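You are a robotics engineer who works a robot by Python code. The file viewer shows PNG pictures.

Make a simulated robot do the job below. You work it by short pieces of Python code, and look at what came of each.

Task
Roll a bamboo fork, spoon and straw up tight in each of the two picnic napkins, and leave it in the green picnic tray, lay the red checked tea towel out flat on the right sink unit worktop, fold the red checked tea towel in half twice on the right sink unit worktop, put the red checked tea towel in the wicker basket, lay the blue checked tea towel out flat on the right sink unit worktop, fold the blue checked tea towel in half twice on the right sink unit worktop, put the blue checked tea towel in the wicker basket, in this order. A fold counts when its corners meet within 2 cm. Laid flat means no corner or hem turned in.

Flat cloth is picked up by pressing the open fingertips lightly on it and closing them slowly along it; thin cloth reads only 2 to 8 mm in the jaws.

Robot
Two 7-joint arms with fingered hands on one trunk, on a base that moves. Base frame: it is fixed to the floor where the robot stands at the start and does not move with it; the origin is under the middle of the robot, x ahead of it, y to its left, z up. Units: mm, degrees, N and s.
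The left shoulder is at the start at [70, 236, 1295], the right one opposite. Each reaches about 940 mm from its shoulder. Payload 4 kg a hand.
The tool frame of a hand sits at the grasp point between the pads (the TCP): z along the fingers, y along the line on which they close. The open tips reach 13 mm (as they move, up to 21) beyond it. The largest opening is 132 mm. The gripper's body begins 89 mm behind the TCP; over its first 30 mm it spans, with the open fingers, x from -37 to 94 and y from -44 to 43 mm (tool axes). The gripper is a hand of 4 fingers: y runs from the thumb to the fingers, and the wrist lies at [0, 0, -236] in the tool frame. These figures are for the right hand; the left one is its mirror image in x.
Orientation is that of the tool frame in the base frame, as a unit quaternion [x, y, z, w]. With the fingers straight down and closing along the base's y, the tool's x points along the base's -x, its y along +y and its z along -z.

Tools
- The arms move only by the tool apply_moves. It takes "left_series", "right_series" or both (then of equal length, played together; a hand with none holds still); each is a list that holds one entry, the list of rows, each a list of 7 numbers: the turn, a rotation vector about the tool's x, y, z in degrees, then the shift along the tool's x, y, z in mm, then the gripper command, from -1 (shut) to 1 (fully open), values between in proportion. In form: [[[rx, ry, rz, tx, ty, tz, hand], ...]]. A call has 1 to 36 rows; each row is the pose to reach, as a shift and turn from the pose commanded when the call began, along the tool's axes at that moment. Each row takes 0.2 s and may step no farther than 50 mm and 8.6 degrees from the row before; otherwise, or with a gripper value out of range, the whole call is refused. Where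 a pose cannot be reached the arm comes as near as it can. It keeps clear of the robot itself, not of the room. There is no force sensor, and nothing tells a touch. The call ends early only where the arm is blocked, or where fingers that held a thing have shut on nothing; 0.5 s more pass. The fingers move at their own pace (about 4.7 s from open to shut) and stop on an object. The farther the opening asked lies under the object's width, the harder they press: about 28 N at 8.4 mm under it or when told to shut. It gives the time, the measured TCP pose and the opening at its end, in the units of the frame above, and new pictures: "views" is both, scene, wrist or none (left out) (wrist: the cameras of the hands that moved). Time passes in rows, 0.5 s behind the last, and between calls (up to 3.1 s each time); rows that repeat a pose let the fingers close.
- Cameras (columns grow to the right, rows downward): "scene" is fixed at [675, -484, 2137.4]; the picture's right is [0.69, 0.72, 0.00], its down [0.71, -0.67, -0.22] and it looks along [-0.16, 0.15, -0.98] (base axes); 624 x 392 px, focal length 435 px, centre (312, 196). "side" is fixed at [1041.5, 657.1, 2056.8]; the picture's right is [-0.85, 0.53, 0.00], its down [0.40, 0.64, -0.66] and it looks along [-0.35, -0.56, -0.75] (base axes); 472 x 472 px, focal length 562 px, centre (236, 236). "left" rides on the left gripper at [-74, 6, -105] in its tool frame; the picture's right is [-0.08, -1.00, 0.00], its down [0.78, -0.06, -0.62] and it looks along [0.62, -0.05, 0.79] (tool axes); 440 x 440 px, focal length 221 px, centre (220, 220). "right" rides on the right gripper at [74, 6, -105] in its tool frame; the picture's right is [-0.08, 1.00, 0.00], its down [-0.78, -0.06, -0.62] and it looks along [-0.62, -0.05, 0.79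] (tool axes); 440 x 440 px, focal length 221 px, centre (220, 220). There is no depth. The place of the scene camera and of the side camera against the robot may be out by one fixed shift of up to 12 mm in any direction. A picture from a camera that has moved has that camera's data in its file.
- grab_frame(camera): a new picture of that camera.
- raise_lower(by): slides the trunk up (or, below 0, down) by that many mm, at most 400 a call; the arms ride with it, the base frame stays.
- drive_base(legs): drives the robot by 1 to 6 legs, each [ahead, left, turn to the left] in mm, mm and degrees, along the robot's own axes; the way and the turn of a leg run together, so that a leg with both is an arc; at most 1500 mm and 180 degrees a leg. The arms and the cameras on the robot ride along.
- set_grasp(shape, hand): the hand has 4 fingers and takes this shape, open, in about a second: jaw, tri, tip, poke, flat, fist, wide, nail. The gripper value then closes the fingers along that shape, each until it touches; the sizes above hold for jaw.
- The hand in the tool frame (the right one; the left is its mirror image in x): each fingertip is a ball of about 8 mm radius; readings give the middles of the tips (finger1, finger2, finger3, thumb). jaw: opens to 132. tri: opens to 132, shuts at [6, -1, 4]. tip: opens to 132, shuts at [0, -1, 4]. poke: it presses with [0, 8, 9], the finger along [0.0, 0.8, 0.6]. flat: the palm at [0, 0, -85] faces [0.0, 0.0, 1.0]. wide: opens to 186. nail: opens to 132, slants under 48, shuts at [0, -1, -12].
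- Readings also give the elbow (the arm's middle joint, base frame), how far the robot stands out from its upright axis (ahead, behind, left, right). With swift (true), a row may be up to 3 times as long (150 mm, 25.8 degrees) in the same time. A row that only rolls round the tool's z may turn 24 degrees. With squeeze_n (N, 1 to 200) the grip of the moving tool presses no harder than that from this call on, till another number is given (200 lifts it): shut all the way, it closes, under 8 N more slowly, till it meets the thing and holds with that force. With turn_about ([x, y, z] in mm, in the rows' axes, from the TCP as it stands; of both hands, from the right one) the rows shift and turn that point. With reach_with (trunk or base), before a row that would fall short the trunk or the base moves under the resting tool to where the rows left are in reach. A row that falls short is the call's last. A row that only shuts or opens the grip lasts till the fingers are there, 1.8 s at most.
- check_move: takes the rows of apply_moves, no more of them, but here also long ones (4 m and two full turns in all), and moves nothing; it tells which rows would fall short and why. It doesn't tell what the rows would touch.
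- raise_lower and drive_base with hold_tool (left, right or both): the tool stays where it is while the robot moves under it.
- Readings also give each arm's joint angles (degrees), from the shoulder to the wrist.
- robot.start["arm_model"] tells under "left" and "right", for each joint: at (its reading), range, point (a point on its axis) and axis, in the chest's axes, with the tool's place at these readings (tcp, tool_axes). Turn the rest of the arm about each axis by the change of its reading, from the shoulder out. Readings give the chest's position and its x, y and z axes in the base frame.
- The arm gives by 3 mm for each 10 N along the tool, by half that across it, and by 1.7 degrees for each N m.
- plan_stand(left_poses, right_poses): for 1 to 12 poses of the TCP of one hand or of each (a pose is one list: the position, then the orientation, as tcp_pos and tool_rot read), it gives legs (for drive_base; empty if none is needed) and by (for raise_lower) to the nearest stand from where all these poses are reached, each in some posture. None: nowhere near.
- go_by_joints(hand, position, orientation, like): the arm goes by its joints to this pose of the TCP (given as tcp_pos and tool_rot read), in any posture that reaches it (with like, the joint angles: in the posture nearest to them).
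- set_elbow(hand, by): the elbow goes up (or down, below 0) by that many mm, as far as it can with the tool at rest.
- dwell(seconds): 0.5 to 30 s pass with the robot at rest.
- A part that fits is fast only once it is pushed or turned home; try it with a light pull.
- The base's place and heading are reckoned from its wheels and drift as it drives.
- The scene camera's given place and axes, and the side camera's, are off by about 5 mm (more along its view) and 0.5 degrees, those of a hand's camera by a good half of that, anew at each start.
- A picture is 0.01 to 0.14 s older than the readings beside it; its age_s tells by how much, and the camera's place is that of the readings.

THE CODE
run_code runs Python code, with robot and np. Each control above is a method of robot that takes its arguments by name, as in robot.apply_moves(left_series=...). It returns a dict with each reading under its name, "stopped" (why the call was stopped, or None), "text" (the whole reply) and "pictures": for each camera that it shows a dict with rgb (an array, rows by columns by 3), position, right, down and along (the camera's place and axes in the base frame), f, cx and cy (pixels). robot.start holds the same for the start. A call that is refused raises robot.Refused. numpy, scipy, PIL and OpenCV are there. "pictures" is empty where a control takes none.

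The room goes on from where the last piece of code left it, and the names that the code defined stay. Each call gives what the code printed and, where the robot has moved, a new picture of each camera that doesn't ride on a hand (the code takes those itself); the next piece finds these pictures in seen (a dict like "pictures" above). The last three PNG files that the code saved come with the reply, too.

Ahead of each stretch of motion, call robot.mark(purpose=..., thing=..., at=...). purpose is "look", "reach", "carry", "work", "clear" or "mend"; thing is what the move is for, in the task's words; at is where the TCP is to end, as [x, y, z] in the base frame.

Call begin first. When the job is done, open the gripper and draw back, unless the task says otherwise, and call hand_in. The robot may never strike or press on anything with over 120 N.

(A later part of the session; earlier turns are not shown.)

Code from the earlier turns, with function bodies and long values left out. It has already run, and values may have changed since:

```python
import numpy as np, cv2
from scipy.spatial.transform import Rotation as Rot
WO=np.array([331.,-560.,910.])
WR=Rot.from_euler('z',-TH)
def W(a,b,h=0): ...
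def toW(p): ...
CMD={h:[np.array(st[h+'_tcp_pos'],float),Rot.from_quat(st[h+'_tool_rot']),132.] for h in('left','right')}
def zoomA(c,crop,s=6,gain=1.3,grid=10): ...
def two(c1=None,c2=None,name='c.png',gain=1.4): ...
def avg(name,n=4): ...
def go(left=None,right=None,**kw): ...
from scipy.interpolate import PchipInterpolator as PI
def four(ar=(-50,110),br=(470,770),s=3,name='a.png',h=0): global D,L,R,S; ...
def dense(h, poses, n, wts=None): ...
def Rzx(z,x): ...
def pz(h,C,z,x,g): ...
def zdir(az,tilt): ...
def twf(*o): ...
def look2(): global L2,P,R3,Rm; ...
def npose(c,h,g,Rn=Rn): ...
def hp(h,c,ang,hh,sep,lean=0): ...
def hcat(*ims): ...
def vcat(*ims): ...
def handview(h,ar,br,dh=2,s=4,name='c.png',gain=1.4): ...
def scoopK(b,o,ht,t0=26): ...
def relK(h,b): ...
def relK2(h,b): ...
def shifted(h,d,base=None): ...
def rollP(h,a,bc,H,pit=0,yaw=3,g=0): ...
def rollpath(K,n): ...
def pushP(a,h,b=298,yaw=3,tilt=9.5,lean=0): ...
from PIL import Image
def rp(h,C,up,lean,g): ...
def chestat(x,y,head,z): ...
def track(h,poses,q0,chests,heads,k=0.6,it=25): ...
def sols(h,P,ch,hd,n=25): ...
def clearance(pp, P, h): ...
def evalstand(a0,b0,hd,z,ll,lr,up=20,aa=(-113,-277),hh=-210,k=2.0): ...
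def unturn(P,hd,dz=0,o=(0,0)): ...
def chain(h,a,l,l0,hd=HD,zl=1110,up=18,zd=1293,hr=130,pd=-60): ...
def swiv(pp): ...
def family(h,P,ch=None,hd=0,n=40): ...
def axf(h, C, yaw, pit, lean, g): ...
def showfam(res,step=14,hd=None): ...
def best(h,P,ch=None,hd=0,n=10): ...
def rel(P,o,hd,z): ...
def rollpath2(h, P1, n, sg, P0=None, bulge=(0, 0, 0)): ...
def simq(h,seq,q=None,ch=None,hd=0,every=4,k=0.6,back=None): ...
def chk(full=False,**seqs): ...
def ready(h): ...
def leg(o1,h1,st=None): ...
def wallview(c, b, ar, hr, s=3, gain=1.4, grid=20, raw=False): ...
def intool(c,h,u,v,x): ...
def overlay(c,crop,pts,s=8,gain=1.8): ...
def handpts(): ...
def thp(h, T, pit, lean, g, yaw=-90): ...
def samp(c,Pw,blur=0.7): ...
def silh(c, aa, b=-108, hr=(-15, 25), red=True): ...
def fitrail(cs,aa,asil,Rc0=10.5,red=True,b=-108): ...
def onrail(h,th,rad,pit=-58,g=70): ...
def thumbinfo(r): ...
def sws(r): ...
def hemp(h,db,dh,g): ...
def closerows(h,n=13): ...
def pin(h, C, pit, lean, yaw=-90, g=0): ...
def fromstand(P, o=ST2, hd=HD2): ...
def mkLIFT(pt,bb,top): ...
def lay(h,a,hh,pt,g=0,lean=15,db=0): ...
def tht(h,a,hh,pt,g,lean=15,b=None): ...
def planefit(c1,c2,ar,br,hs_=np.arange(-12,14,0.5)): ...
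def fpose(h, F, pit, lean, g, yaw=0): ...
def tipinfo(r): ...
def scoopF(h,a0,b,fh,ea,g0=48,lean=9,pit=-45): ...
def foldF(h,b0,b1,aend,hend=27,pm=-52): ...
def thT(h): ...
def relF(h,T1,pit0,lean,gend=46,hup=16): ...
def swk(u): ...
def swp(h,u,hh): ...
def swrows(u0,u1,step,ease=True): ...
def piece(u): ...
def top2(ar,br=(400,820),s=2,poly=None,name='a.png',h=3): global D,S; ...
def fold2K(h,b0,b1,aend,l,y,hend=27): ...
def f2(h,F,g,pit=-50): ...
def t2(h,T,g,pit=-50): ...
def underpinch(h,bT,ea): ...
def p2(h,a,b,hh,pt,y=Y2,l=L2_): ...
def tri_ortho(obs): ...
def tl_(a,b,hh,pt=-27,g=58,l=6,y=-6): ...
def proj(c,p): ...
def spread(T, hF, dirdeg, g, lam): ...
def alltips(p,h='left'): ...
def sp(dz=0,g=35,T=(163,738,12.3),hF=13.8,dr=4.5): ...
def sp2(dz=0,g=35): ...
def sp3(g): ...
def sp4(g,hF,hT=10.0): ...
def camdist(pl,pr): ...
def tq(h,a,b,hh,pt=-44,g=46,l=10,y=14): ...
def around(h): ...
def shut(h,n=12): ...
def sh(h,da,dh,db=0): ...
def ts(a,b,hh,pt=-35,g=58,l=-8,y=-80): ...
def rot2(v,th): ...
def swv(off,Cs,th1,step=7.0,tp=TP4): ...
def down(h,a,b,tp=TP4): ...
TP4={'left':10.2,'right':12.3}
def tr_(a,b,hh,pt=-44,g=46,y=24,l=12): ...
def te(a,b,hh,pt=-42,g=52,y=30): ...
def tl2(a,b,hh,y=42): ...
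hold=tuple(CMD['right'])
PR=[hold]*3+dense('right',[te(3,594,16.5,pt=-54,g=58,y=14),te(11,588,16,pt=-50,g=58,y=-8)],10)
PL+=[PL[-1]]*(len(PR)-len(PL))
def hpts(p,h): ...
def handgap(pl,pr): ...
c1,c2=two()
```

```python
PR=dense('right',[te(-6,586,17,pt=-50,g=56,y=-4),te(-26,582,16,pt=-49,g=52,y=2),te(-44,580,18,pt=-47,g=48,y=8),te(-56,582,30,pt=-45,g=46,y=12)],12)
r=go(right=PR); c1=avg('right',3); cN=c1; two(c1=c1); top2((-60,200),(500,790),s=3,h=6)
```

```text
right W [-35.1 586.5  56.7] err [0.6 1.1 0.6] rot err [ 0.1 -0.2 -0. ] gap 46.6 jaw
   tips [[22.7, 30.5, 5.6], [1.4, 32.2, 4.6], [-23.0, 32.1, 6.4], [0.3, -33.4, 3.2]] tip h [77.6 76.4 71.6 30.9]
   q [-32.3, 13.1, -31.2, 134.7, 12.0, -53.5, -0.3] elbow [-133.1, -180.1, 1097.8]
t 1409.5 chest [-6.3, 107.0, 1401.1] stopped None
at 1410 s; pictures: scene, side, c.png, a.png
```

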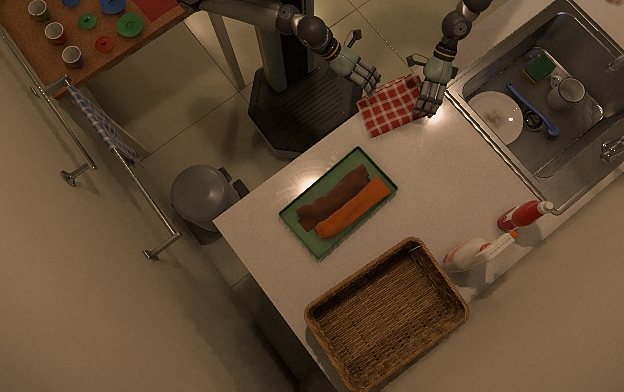

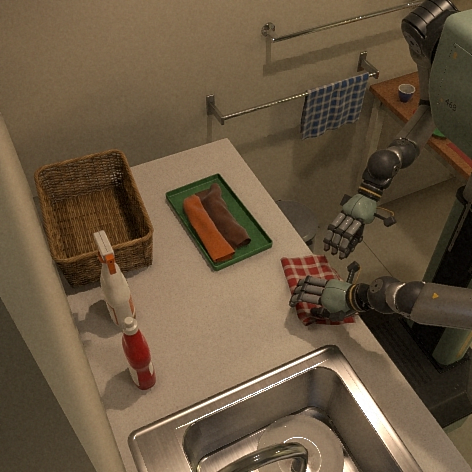

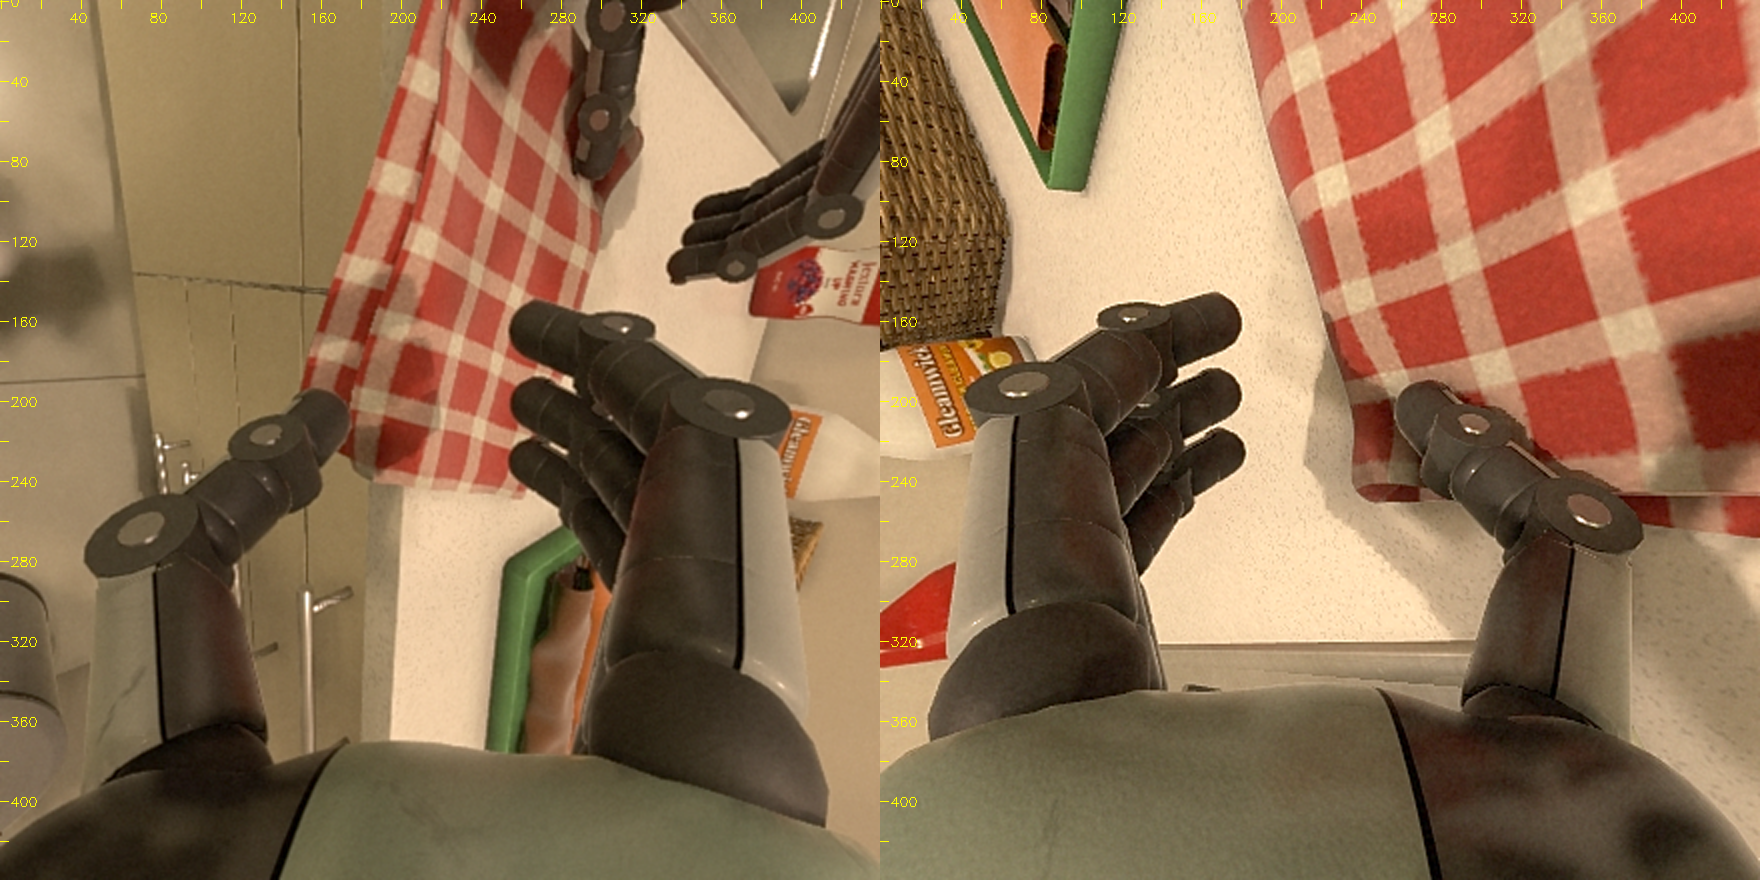

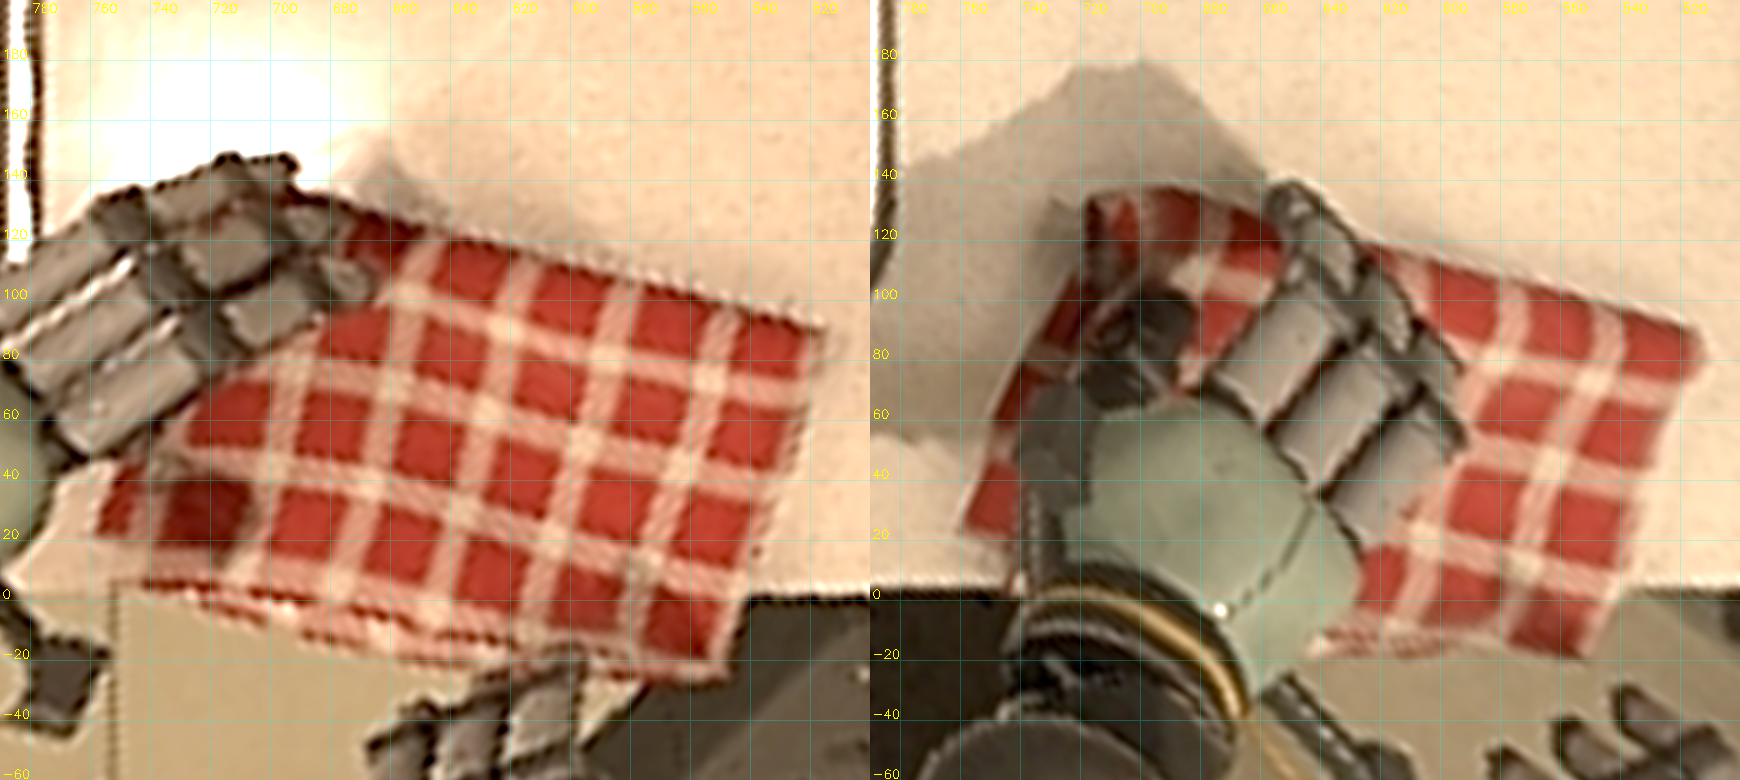

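```python
def swv(off,Cs,ths,step=7.0,tp=TP4,dy=0):
    us=np.linspace(0,1,200); Cs=np.array(Cs,float); k=np.linspace(0,1,len(Cs)); C=PI(k,Cs)(us); TH=PI(k,ths)(us)
    XY={h:np.array([C[i]+rot2(off[h],TH[i]) for i in range(200)]) for h in off}
    d=np.r_[0,np.cumsum(np.max([np.linalg.norm(np.diff(XY[h],axis=0),axis=1) for h in off],0))]; n=int(np.ceil(d[-1]/step))
    tt=np.linspace(0,1,n+1)[1:]; tt=0.65*tt+0.35*(3*tt**2-2*tt**3)
    return {h:[tq(h,float(np.interp(x*d[-1],d,XY[h][:,0])),float(np.interp(x*d[-1],d,XY[h][:,1])),tp[h]) for x in tt] for h in off}
off={'left':(-27,72),'right':(22,-78)}; C1=np.array([56,632]); tl=C1+off['left']; tr=C1+off['right']
PL=dense('left',[tl2(90,694,30,38),tl2(58,706,40,26),tq('left',*tl,24)],9)+down('left',*tl)
PR=dense('right',[tq('right',-25,566,44),tq('right',45,554,42),tq('right',*tr,26)],9)+down('right',*tr)
Sw=swv(off,[C1,(112,634),(132,636),(134,638)],[0,-8,-38,-78],step=7.5)
print([handgap(a,b) for a,b in zip(PL+Sw['left'],PR+Sw['right'])])
r=go(PL+Sw['left'],PR+Sw['right']); top2((-10,280),(500,790),s=3,h=6); c1,c2=two()
```

```text
[58, 60, 64, 63, 50, 40, 36, 37, 39, 39, 39, 39, 39, 39, 39, 38, 38, 37, 37, 36, 35, 34, 33, 32, 32, 33, 35, 38, 43, 48, 38, 29, 21, 16, 12, 11, 11]
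left W [218.  674.7  37.2] err [-1.4 -0.2  1.2] rot err [0.  0.1 0.2] gap 46.2 jaw
   tips [[-22.6, 31.0, 5.8], [0.2, 32.3, 4.8], [22.5, 31.3, 4.7], [0.9, -32.5, 3.3]] tip h [57.4 56.2 52.9 12.2]
   q [70.2, 36.2, -106.8, 99.3, -15.8, -37.6, 108.8] elbow [383.9, 480.1, 1292.0]
right W [ 83.6 605.8  40.7] err [0.8 1.2 2.6] rot err [-0.2 -0.1  0.2] gap 46.9 jaw
   tips [[22.7, 30.5, 5.6], [1.4, 32.2, 4.6], [-23.0, 32.1, 6.4], [0.3, -33.4, 3.2]] tip h [60.9 60.1 55.6 15.2]
   q [-10.1, 9.9, -28.3, 118.5, -4.3, -59.6, 17.2] elbow [-5.2, -176.8, 1056.8]
t 1417.8 chest [-5.7, 106.6, 1401.4] stopped None
at 1418 s; pictures: scene, side, a.png, c.png
```

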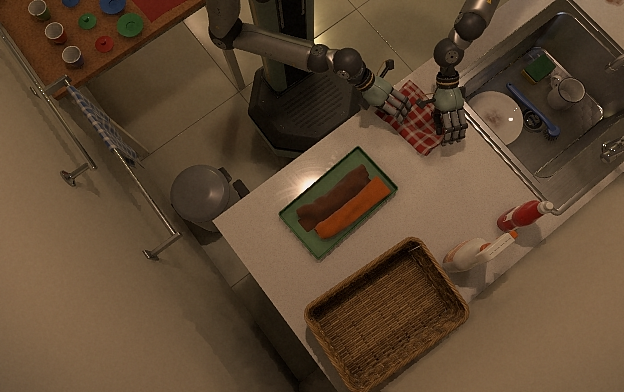

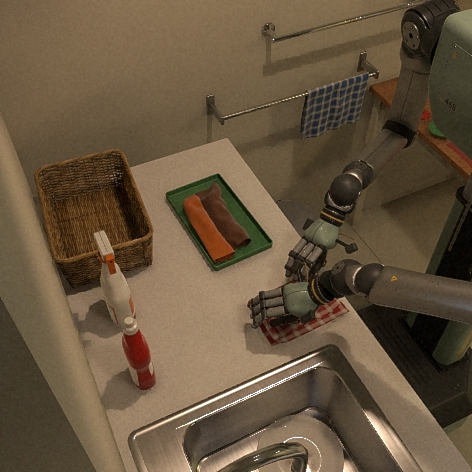

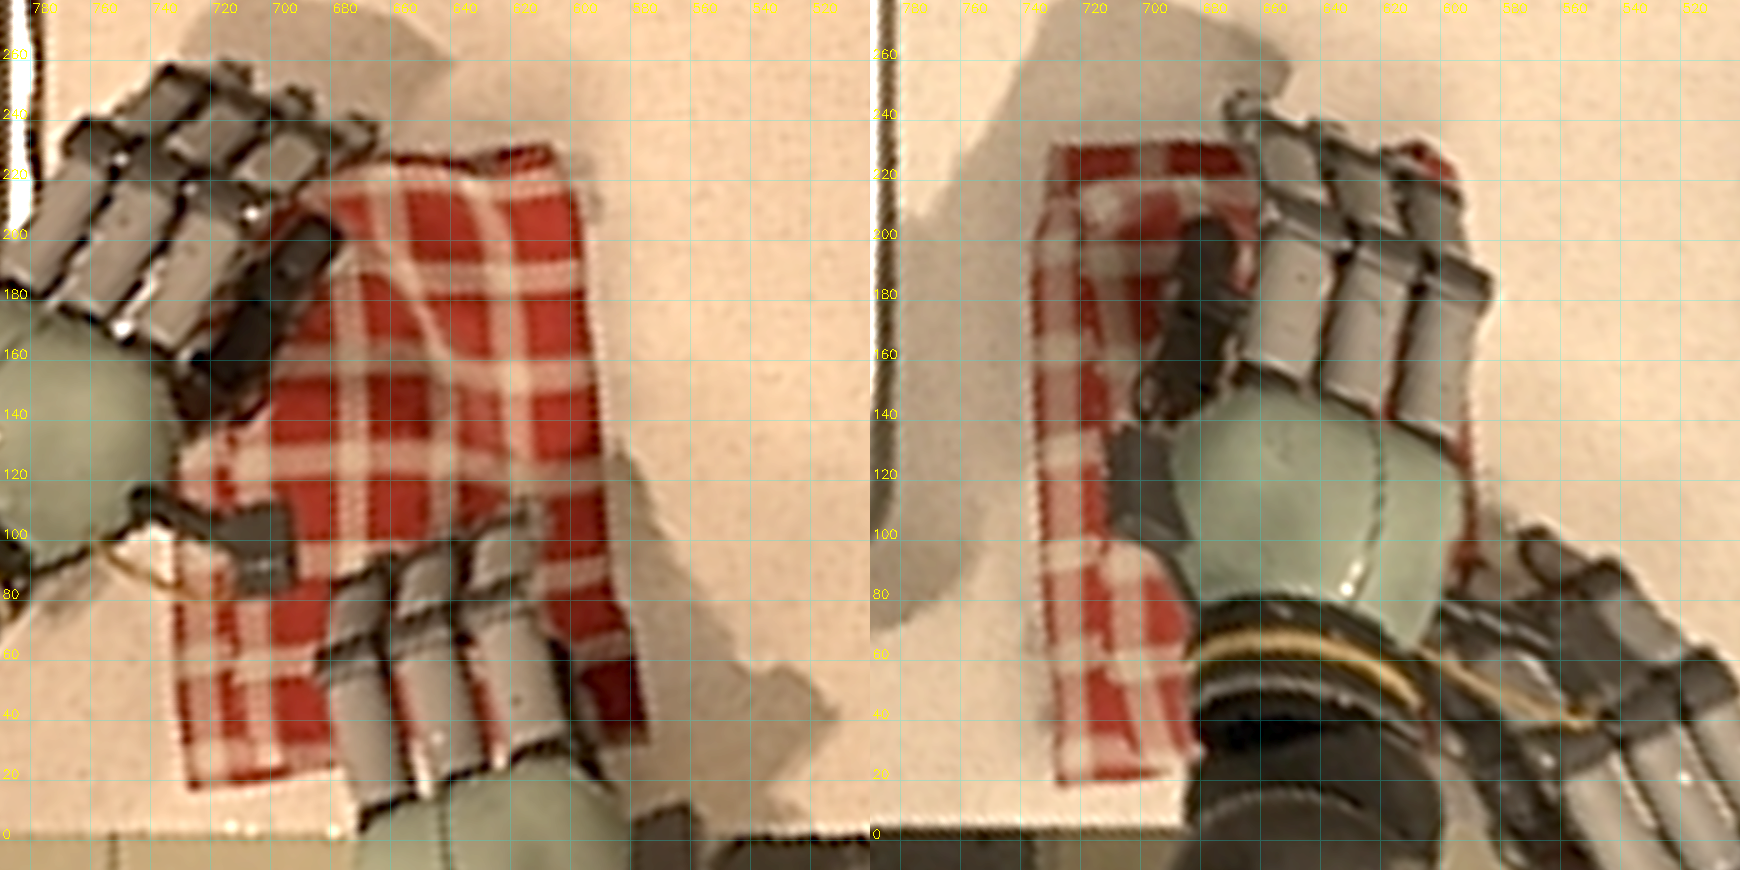

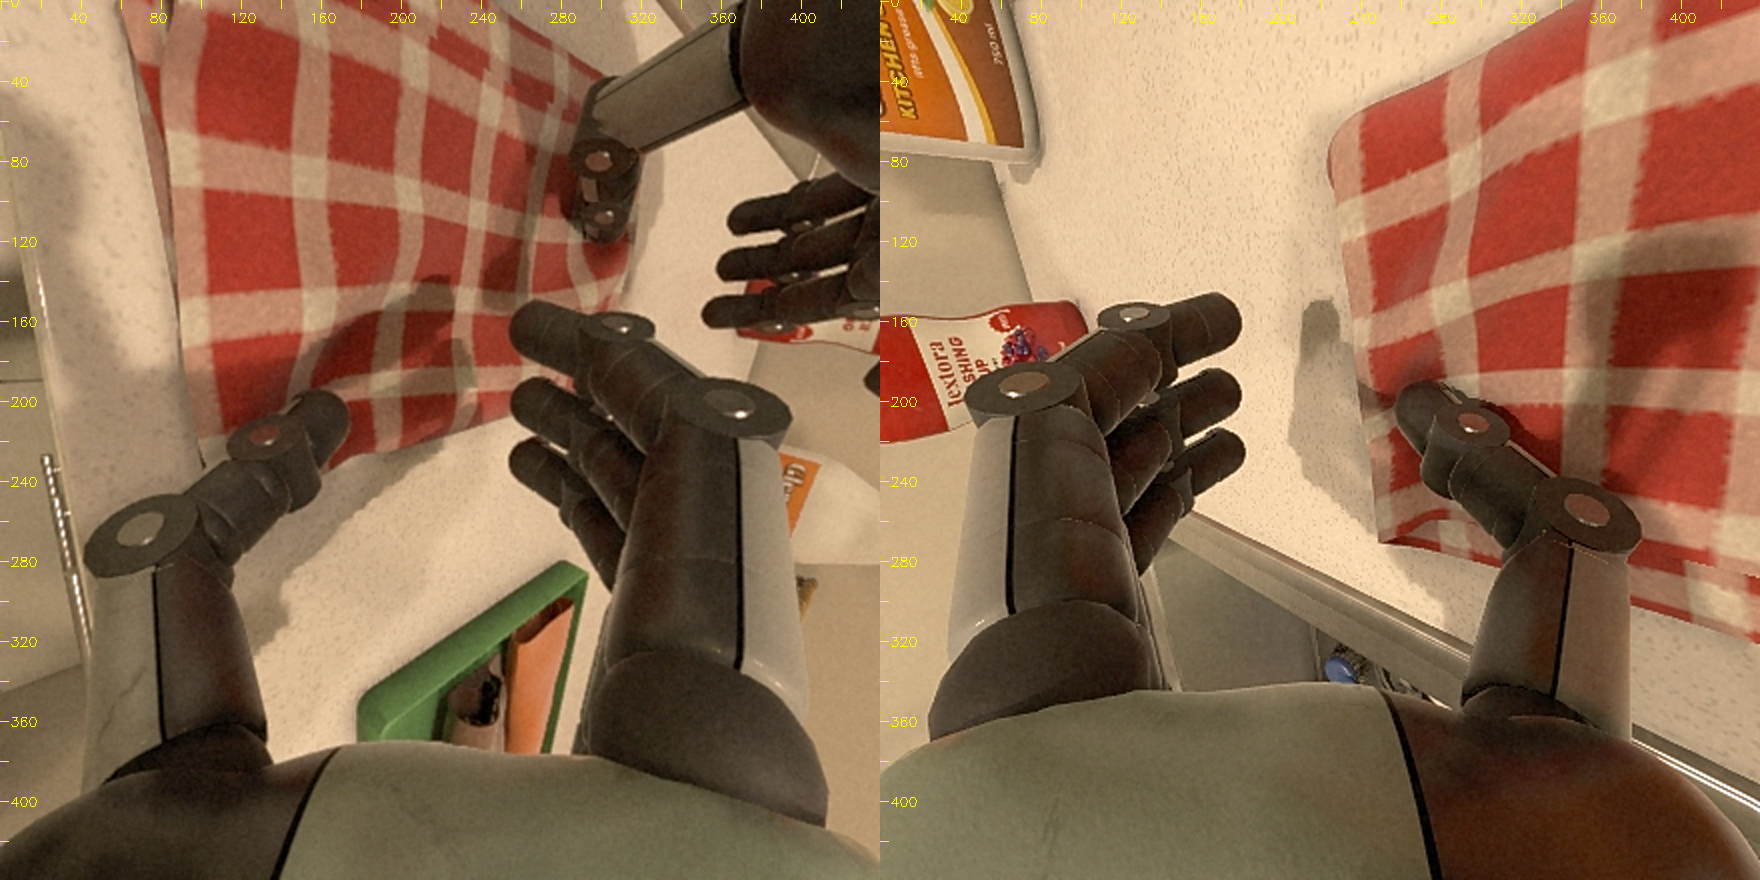

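```python
def yw(phi): return 14+13*min(1,abs(phi-90)/62)**2
def swv2(P0,Cs,ths,step=7.0,tp=TP4):
    C0_=np.array(Cs[0],float); off={h:np.array(P0[h])-C0_ for h in P0}
    us=np.linspace(0,1,200); Cs=np.array(Cs,float); k=np.linspace(0,1,len(Cs)); C=PI(k,Cs)(us); TH=PI(k,ths)(us)
    XY={h:np.array([C[i]+rot2(off[h],TH[i]) for i in range(200)]) for h in off}
    d=np.r_[0,np.cumsum(np.max([np.linalg.norm(np.diff(XY[h],axis=0),axis=1) for h in off],0))]; n=int(np.ceil(d[-1]/step))
    tt=np.linspace(0,1,n+1); tt=0.65*tt+0.35*(3*tt**2-2*tt**3); out={h:[] for h in off}; y0=None
    for x in tt:
        p={h:[float(np.interp(x*d[-1],d,XY[h][:,j])) for j in(0,1)] for h in off}; v=np.array(p['left'])-p['right']; y=yw(np.degrees(np.arctan2(v[1],v[0])))
        if y0 is None: y0=y; continue
        for h in off: out[h].append(tq(h,*p[h],tp[h],y=y))
    return out,y0
P0={'left':(62,695),'right':(202,630)}
Sw,y0=swv2(P0,[(132,662),(128,658),(95,653),(50,650)],[0,-34,-68,-97],step=7.5)
def dn(h,y,tp=TP4): return [tq(h,*P0[h],tp[h]+x,y=y) for x in(8,2.5,0)]
PL=dense('left',[tq('left',194,686,32,y=18),tq('left',130,730,42,y=18),tq('left',72,706,34,y=22),tq('left',*P0['left'],22,y=y0)],12)+dn('left',y0)
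PR=dense('right',[tq('right',66,592,34,y=18),tq('right',130,568,44,y=18),tq('right',192,618,38,y=22),tq('right',*P0['right'],24,y=y0)],12)+dn('right',y0)
print(y0,[handgap(a,b) for a,b in zip(PL+Sw['left'],PR+Sw['right'])],alltips(Sw['left'][-1])[3],alltips(Sw['right'][-1],'right')[3]); print(chk(left=PL,right=PR))
```

```text
27 [11, 13, 21, 45, 44, 45, 43, 45, 28, 14, 13, 16, 16, 16, 16, 15, 14, 15, 18, 23, 29, 36, 43, 47, 42, 38, 35, 32, 31, 29, 29, 29, 29, 31, 32, 35, 37, 40, 42, 45, 47, 46, 44, 41] [91.3, 715.5, 10.2] [9.7, 584.4, 12.3]
OK
at 1418 s; pictures: scene, side
```

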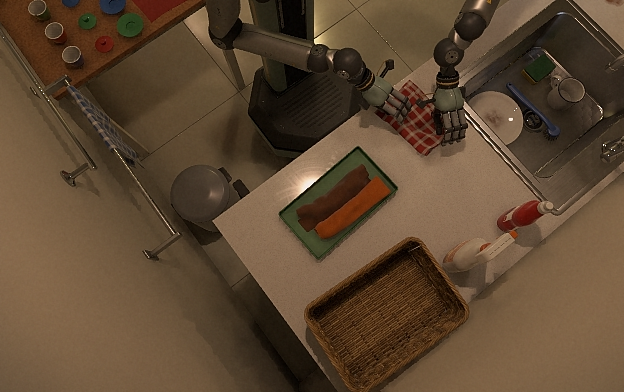

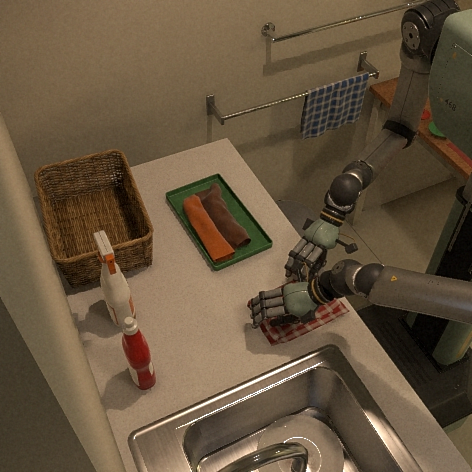

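```python
r=go(PL[:6],PR[:6],quiet=True); top2((-10,280),(500,790),s=3,h=6); c1,c2=two()
```

```text
at 1420 s; pictures: scene, side, a.png, c.png
```

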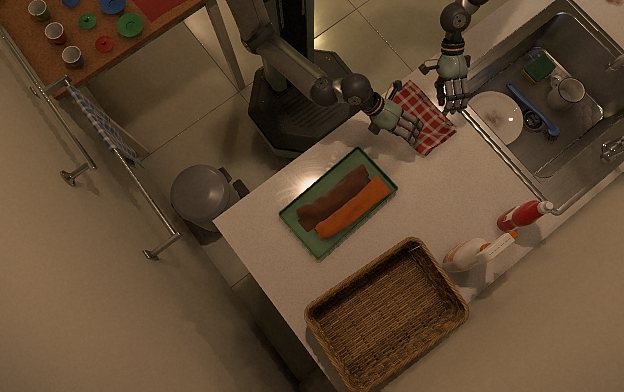

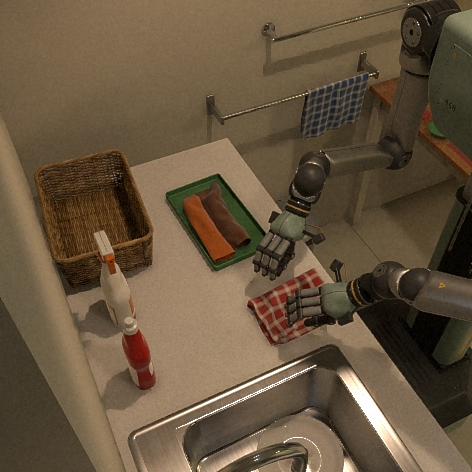

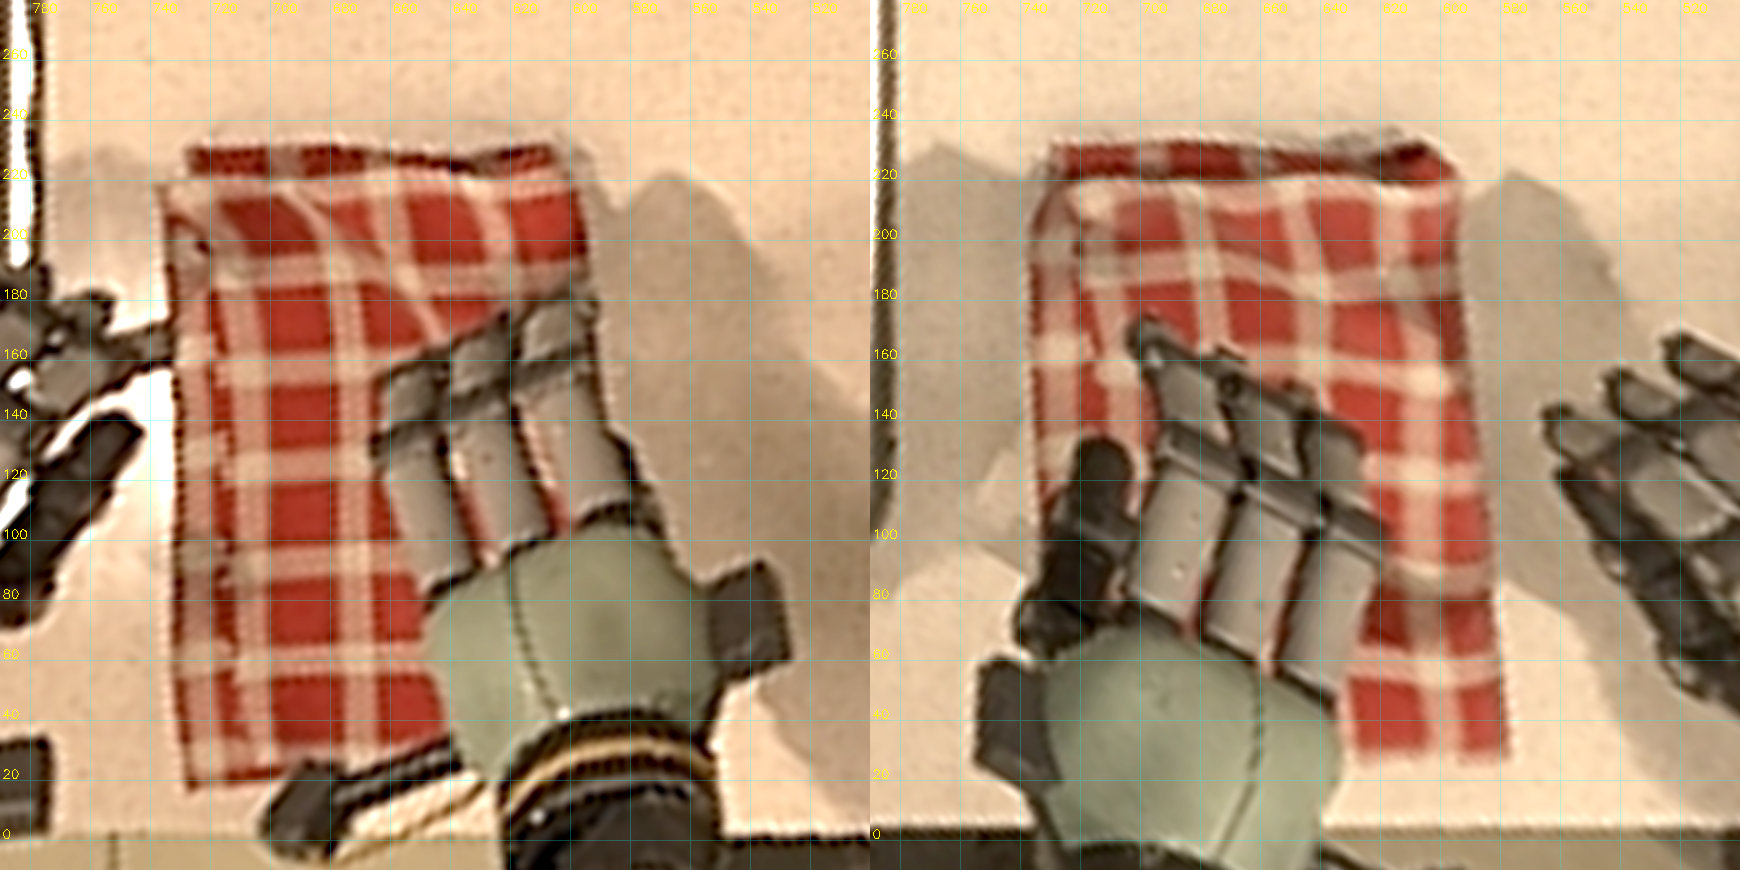

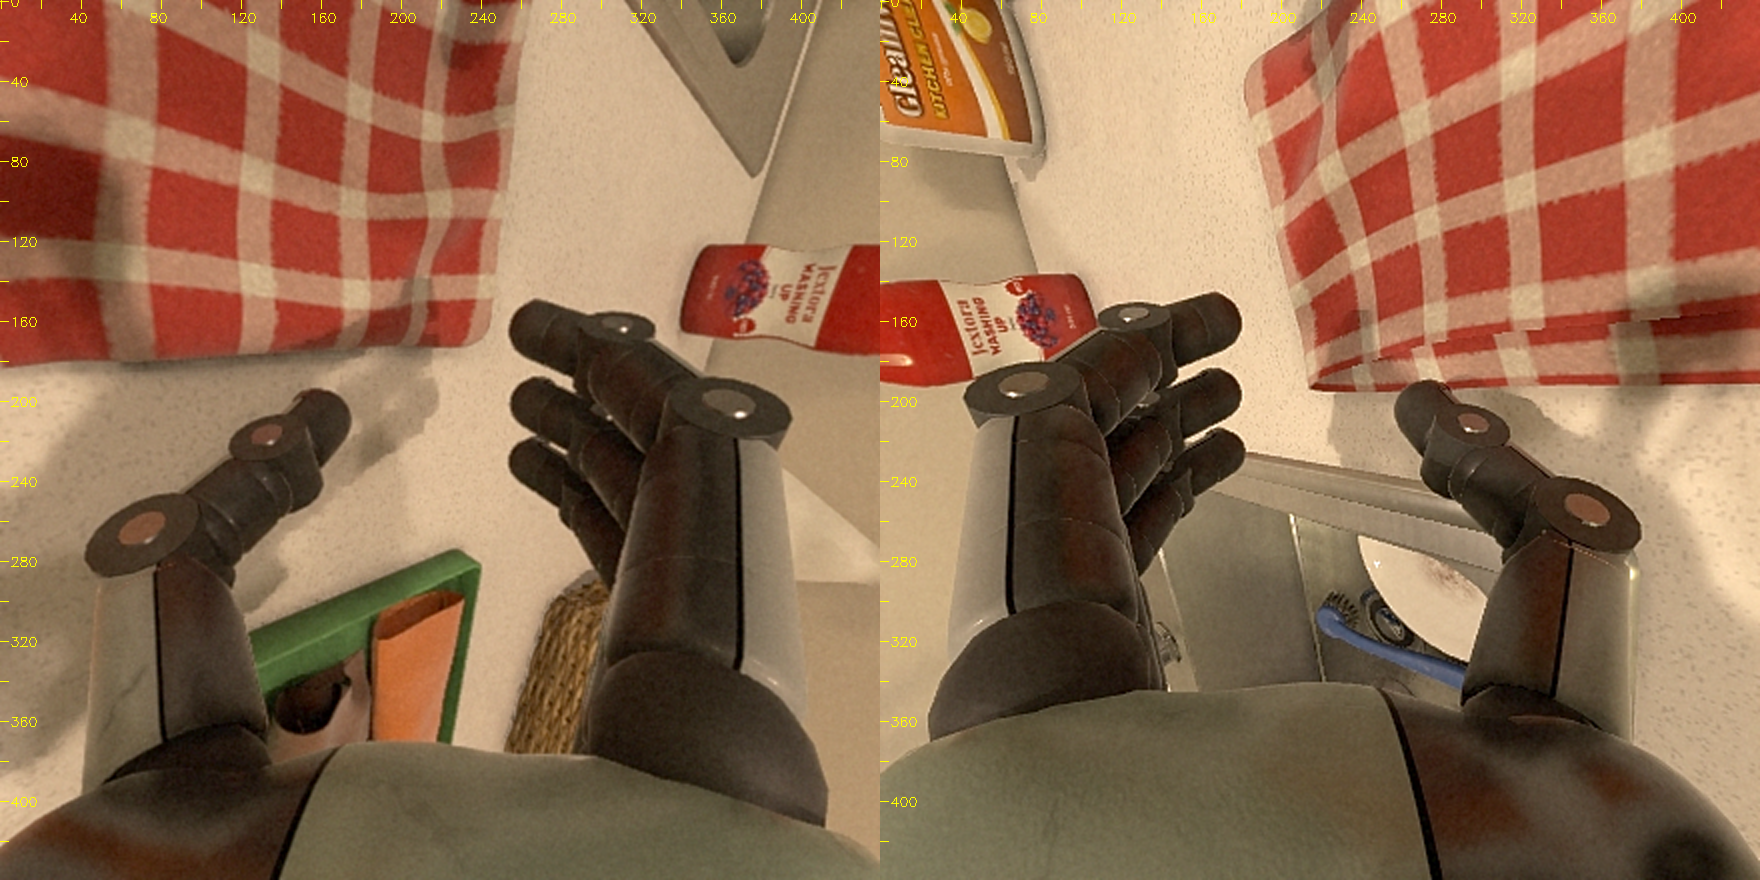

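```python
robot.mark(purpose='look',thing='red checked tea towel',at=list(W(-30,770,25)))
def lk(a,b,hh,pt,l,y=0,g=60): return axf('left',(a,b,hh),y,pt,l,g)
for l in(-25,-10,10,25):
    p=lk(-32,765,28,-86,l); print(l,toW(p[0]+p[1].apply([-74,6,-105])).round(),alltips(p))
for y in(-20,0,20):
    p=lk(-32,765,28,-86,0,y); print('y',y,toW(p[0]+p[1].apply([-74,6,-105])).round(),alltips(p))
```

```text
-25 [-99. 652.  38.] [[-19.1, 744.4, 64.2], [-28.8, 765.2, 64.9], [-38.5, 786.1, 65.6], [-35.2, 764.8, -12.9]]
-10 [-126.  673.   40.] [[-24.8, 742.4, 64.6], [-28.8, 765.1, 64.9], [-32.8, 787.7, 65.1], [-35.2, 764.9, -12.9]]
10 [-152.  711.   41.] [[-32.8, 742.3, 65.1], [-28.8, 764.9, 64.9], [-24.8, 787.6, 64.6], [-35.2, 765.1, -12.9]]
25 [-162.  744.   42.] [[-38.5, 743.9, 65.6], [-28.8, 764.8, 64.9], [-19.1, 785.6, 64.2], [-35.2, 765.2, -12.9]]
y -20 [-159.  733.   41.] [[-36.8, 742.3, 64.9], [-29.0, 763.9, 64.9], [-21.1, 785.5, 64.9], [-35.0, 766.1, -12.9]]
y 0 [-141.  691.   41.] [[-28.8, 742.0, 64.9], [-28.8, 765.0, 64.9], [-28.8, 788.0, 64.9], [-35.2, 765.0, -12.9]]
y 20 [-109.  658.   41.] [[-21.1, 744.5, 64.9], [-29.0, 766.1, 64.9], [-36.8, 787.7, 64.9], [-35.0, 763.9, -12.9]]
at 1420 s; pictures: none, as the robot has not moved
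```

```python
def lk2(a,b,hh,pt,y,roll,g=40):
    p,R,g=axf('left',(a,b,hh),y,pt,0,g); return (p,R*Rot.from_euler('z',roll,degrees=True),g)
for ro in(-32,32):
    p=lk2(-14,762,46,-88,-18,ro); print(ro,toW(p[0]+p[1].apply([-74,6,-105])).round(),alltips(p))
ro=[x for x in(-32,32) if toW((lambda p:p[0]+p[1].apply([-74,6,-105]))(lk2(-14,762,46,-88,-18,x)))[2]<30][0]
tgt=lk2(-14,762,46,-88,-18,ro)
PL=dense('left',[lk2(50,750,78,-62,-22,ro*0.4),lk2(-5,760,68,-80,-20,ro*0.8),tgt],14)
print(chk(left=PL)); q=simq('left',PL,every=3)
def lowgap(p,h): return round(min(np.linalg.norm([max(0,-toW(v)[0]),max(0,toW(v)[2])])-r_ for v,r_ in hpts(p,h)))
print([lowgap(p,'left') for p in PL],[handgap(p,CMD['right']) for p in PL])
```

```text
-32 [-135.  739.   93.] [[-13.7, 757.0, 80.9], [-8.1, 775.7, 68.7], [-2.5, 794.4, 56.5], [-20.2, 747.3, 19.6]]
32 [-140.  733.   15.] [[-23.7, 729.0, 56.5], [-17.3, 747.5, 68.7], [-10.9, 765.9, 80.9], [-10.4, 777.5, 19.6]]
OK
   left 2 0.0 m 25 [  60.   48. -101.  119.   -4.  -44.   81.] sw 96 elb [-165. 1131.  357.]
   left 5 0.0 m 19 [  44.   52. -101.  125.   28.  -45.   42.] sw 96 elb [-224. 1142.  314.]
   left 8 0.0 m 19 [ 24.  51. -97. 125.  54. -28.   9.] sw 91 elb [-290. 1132.  268.]
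   left 11 0.0 m 24 [  7.  48. -89. 116.  60.  -5.  -4.] sw 79 elb [-351. 1113.  238.]
[33, 35, 35, 35, 35, 34, 32, 30, 27, 26, 26, 25, 22, 13] [48, 55, 65, 78, 80, 80, 84, 91, 101, 114, 125, 133, 141, 148]
at 1420 s; pictures: scene, side
```

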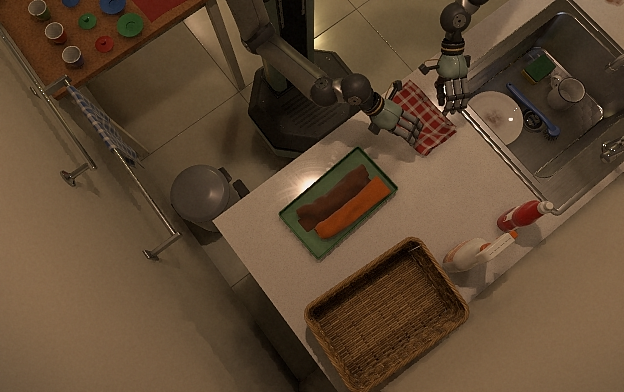

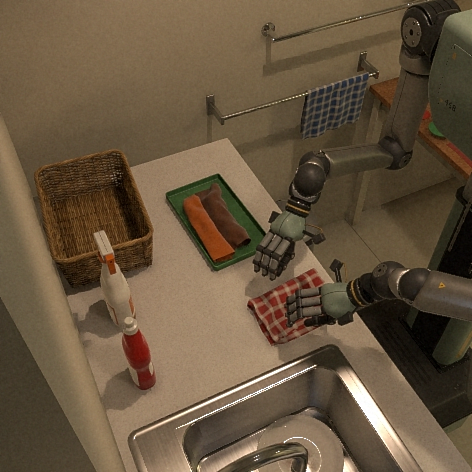

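```python
r=robot.set_elbow(hand='left',by=-215); LAST=r; print(r['stopped'],r['left_joint angles'],toW(r['left_elbow']).round())
q=simq('left',PL,every=3); print(chk(left=PL))
```

```text
None [9.3, 30.1, -24.1, 113.5, -43.8, -48.8, 64.0] [-251. 1026.  192.]
   left 2 0.0 m 26 [  6.  31. -34. 118. -26. -49.  46.] sw 43 elb [-315. 1042.  189.]
   left 5 0.0 m 19 [ -5.  38. -41. 125.   3. -42.  21.] sw 50 elb [-378. 1069.  203.]
   left 8 0.0 m 18 [-16.  41. -47. 126.  25. -23.  -2.] sw 52 elb [-434. 1078.  219.]
   left 11 0.0 m 26 [-20.  42. -52. 118.  36.   2. -12.] sw 49 elb [-457. 1076.  224.]
OK
at 1422 s; pictures: scene, side
```

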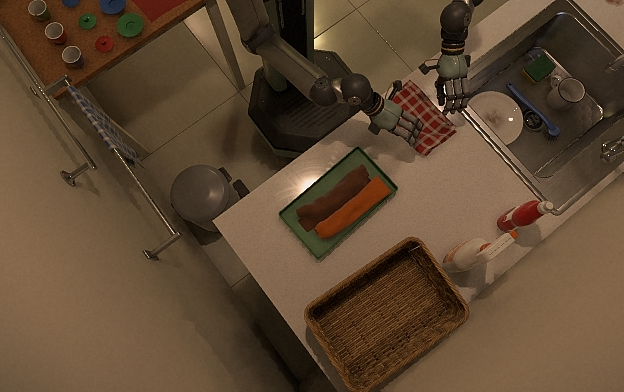

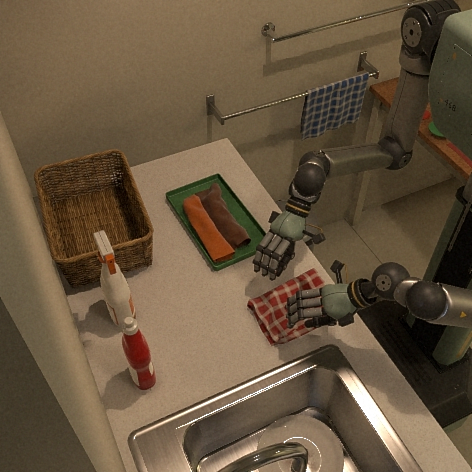

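```python
r=go(left=PL); c2=avg('left',8); cO=c2; print(toW(c2['position']).round())
def front(c,a,br,hr,s=14,gain=2.0):
    Hh,B=np.meshgrid(np.arange(hr[1],hr[0],-1/s),np.arange(br[1],br[0],-1/s),indexing='ij')
    Pw=np.stack([np.full_like(B,a),B,Hh],-1)@WR.as_matrix().T+WO; q=Pw-c['position']; w=q@c['along']
    u=(c['cx']+c['f']*(q@c['right'])/w).astype(np.float32); v=(c['cy']+c['f']*(q@c['down'])/w).astype(np.float32)
    im=cv2.remap(c['rgb'],u,v,cv2.INTER_CUBIC); im=np.ascontiguousarray(np.clip(255*(im/255.0*gain)**0.8,0,255).astype(np.uint8))
    for y in range(-(-br[0]//10)*10,br[1],10): x=int((br[1]-y)*s); cv2.line(im,(x,0),(x,14),(0,255,255),1); cv2.putText(im,str(y),(x+2,26),0,.5,(255,255,0),1)
    for z in range(-(-hr[0]//5)*5,hr[1],5): y=int((hr[1]-z)*s); cv2.line(im,(0,y),(14,y),(0,255,255),1); cv2.putText(im,str(z),(16,y+4),0,.5,(255,255,0),1)
    return im
Image.fromarray(front(c2,22,(640,750),(-15,35),16,1.6)).save('b.png'); two(c2=c2)
```

```text
left W [-18.7 763.1  46.7] err [-0.5 -0.3  1.5] rot err [ 0.1 -0.   0. ] gap 41.1 jaw
   tips [[-23.4, 27.8, 5.0], [0.1, 28.0, 4.9], [23.0, 28.1, 5.6], [0.1, -29.5, 2.4]] tip h [57.7 70.3 82.5 21.7]
   q [-32.4, 33.7, -40.2, 111.4, 35.3, 17.5, -17.9] elbow [-32.0, 522.9, 1135.0]
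t 1425.5 chest [-7.2, 106.8, 1400.5] stopped None
[-140.  733.   15.]
at 1426 s; pictures: scene, side, b.png, c.png
```

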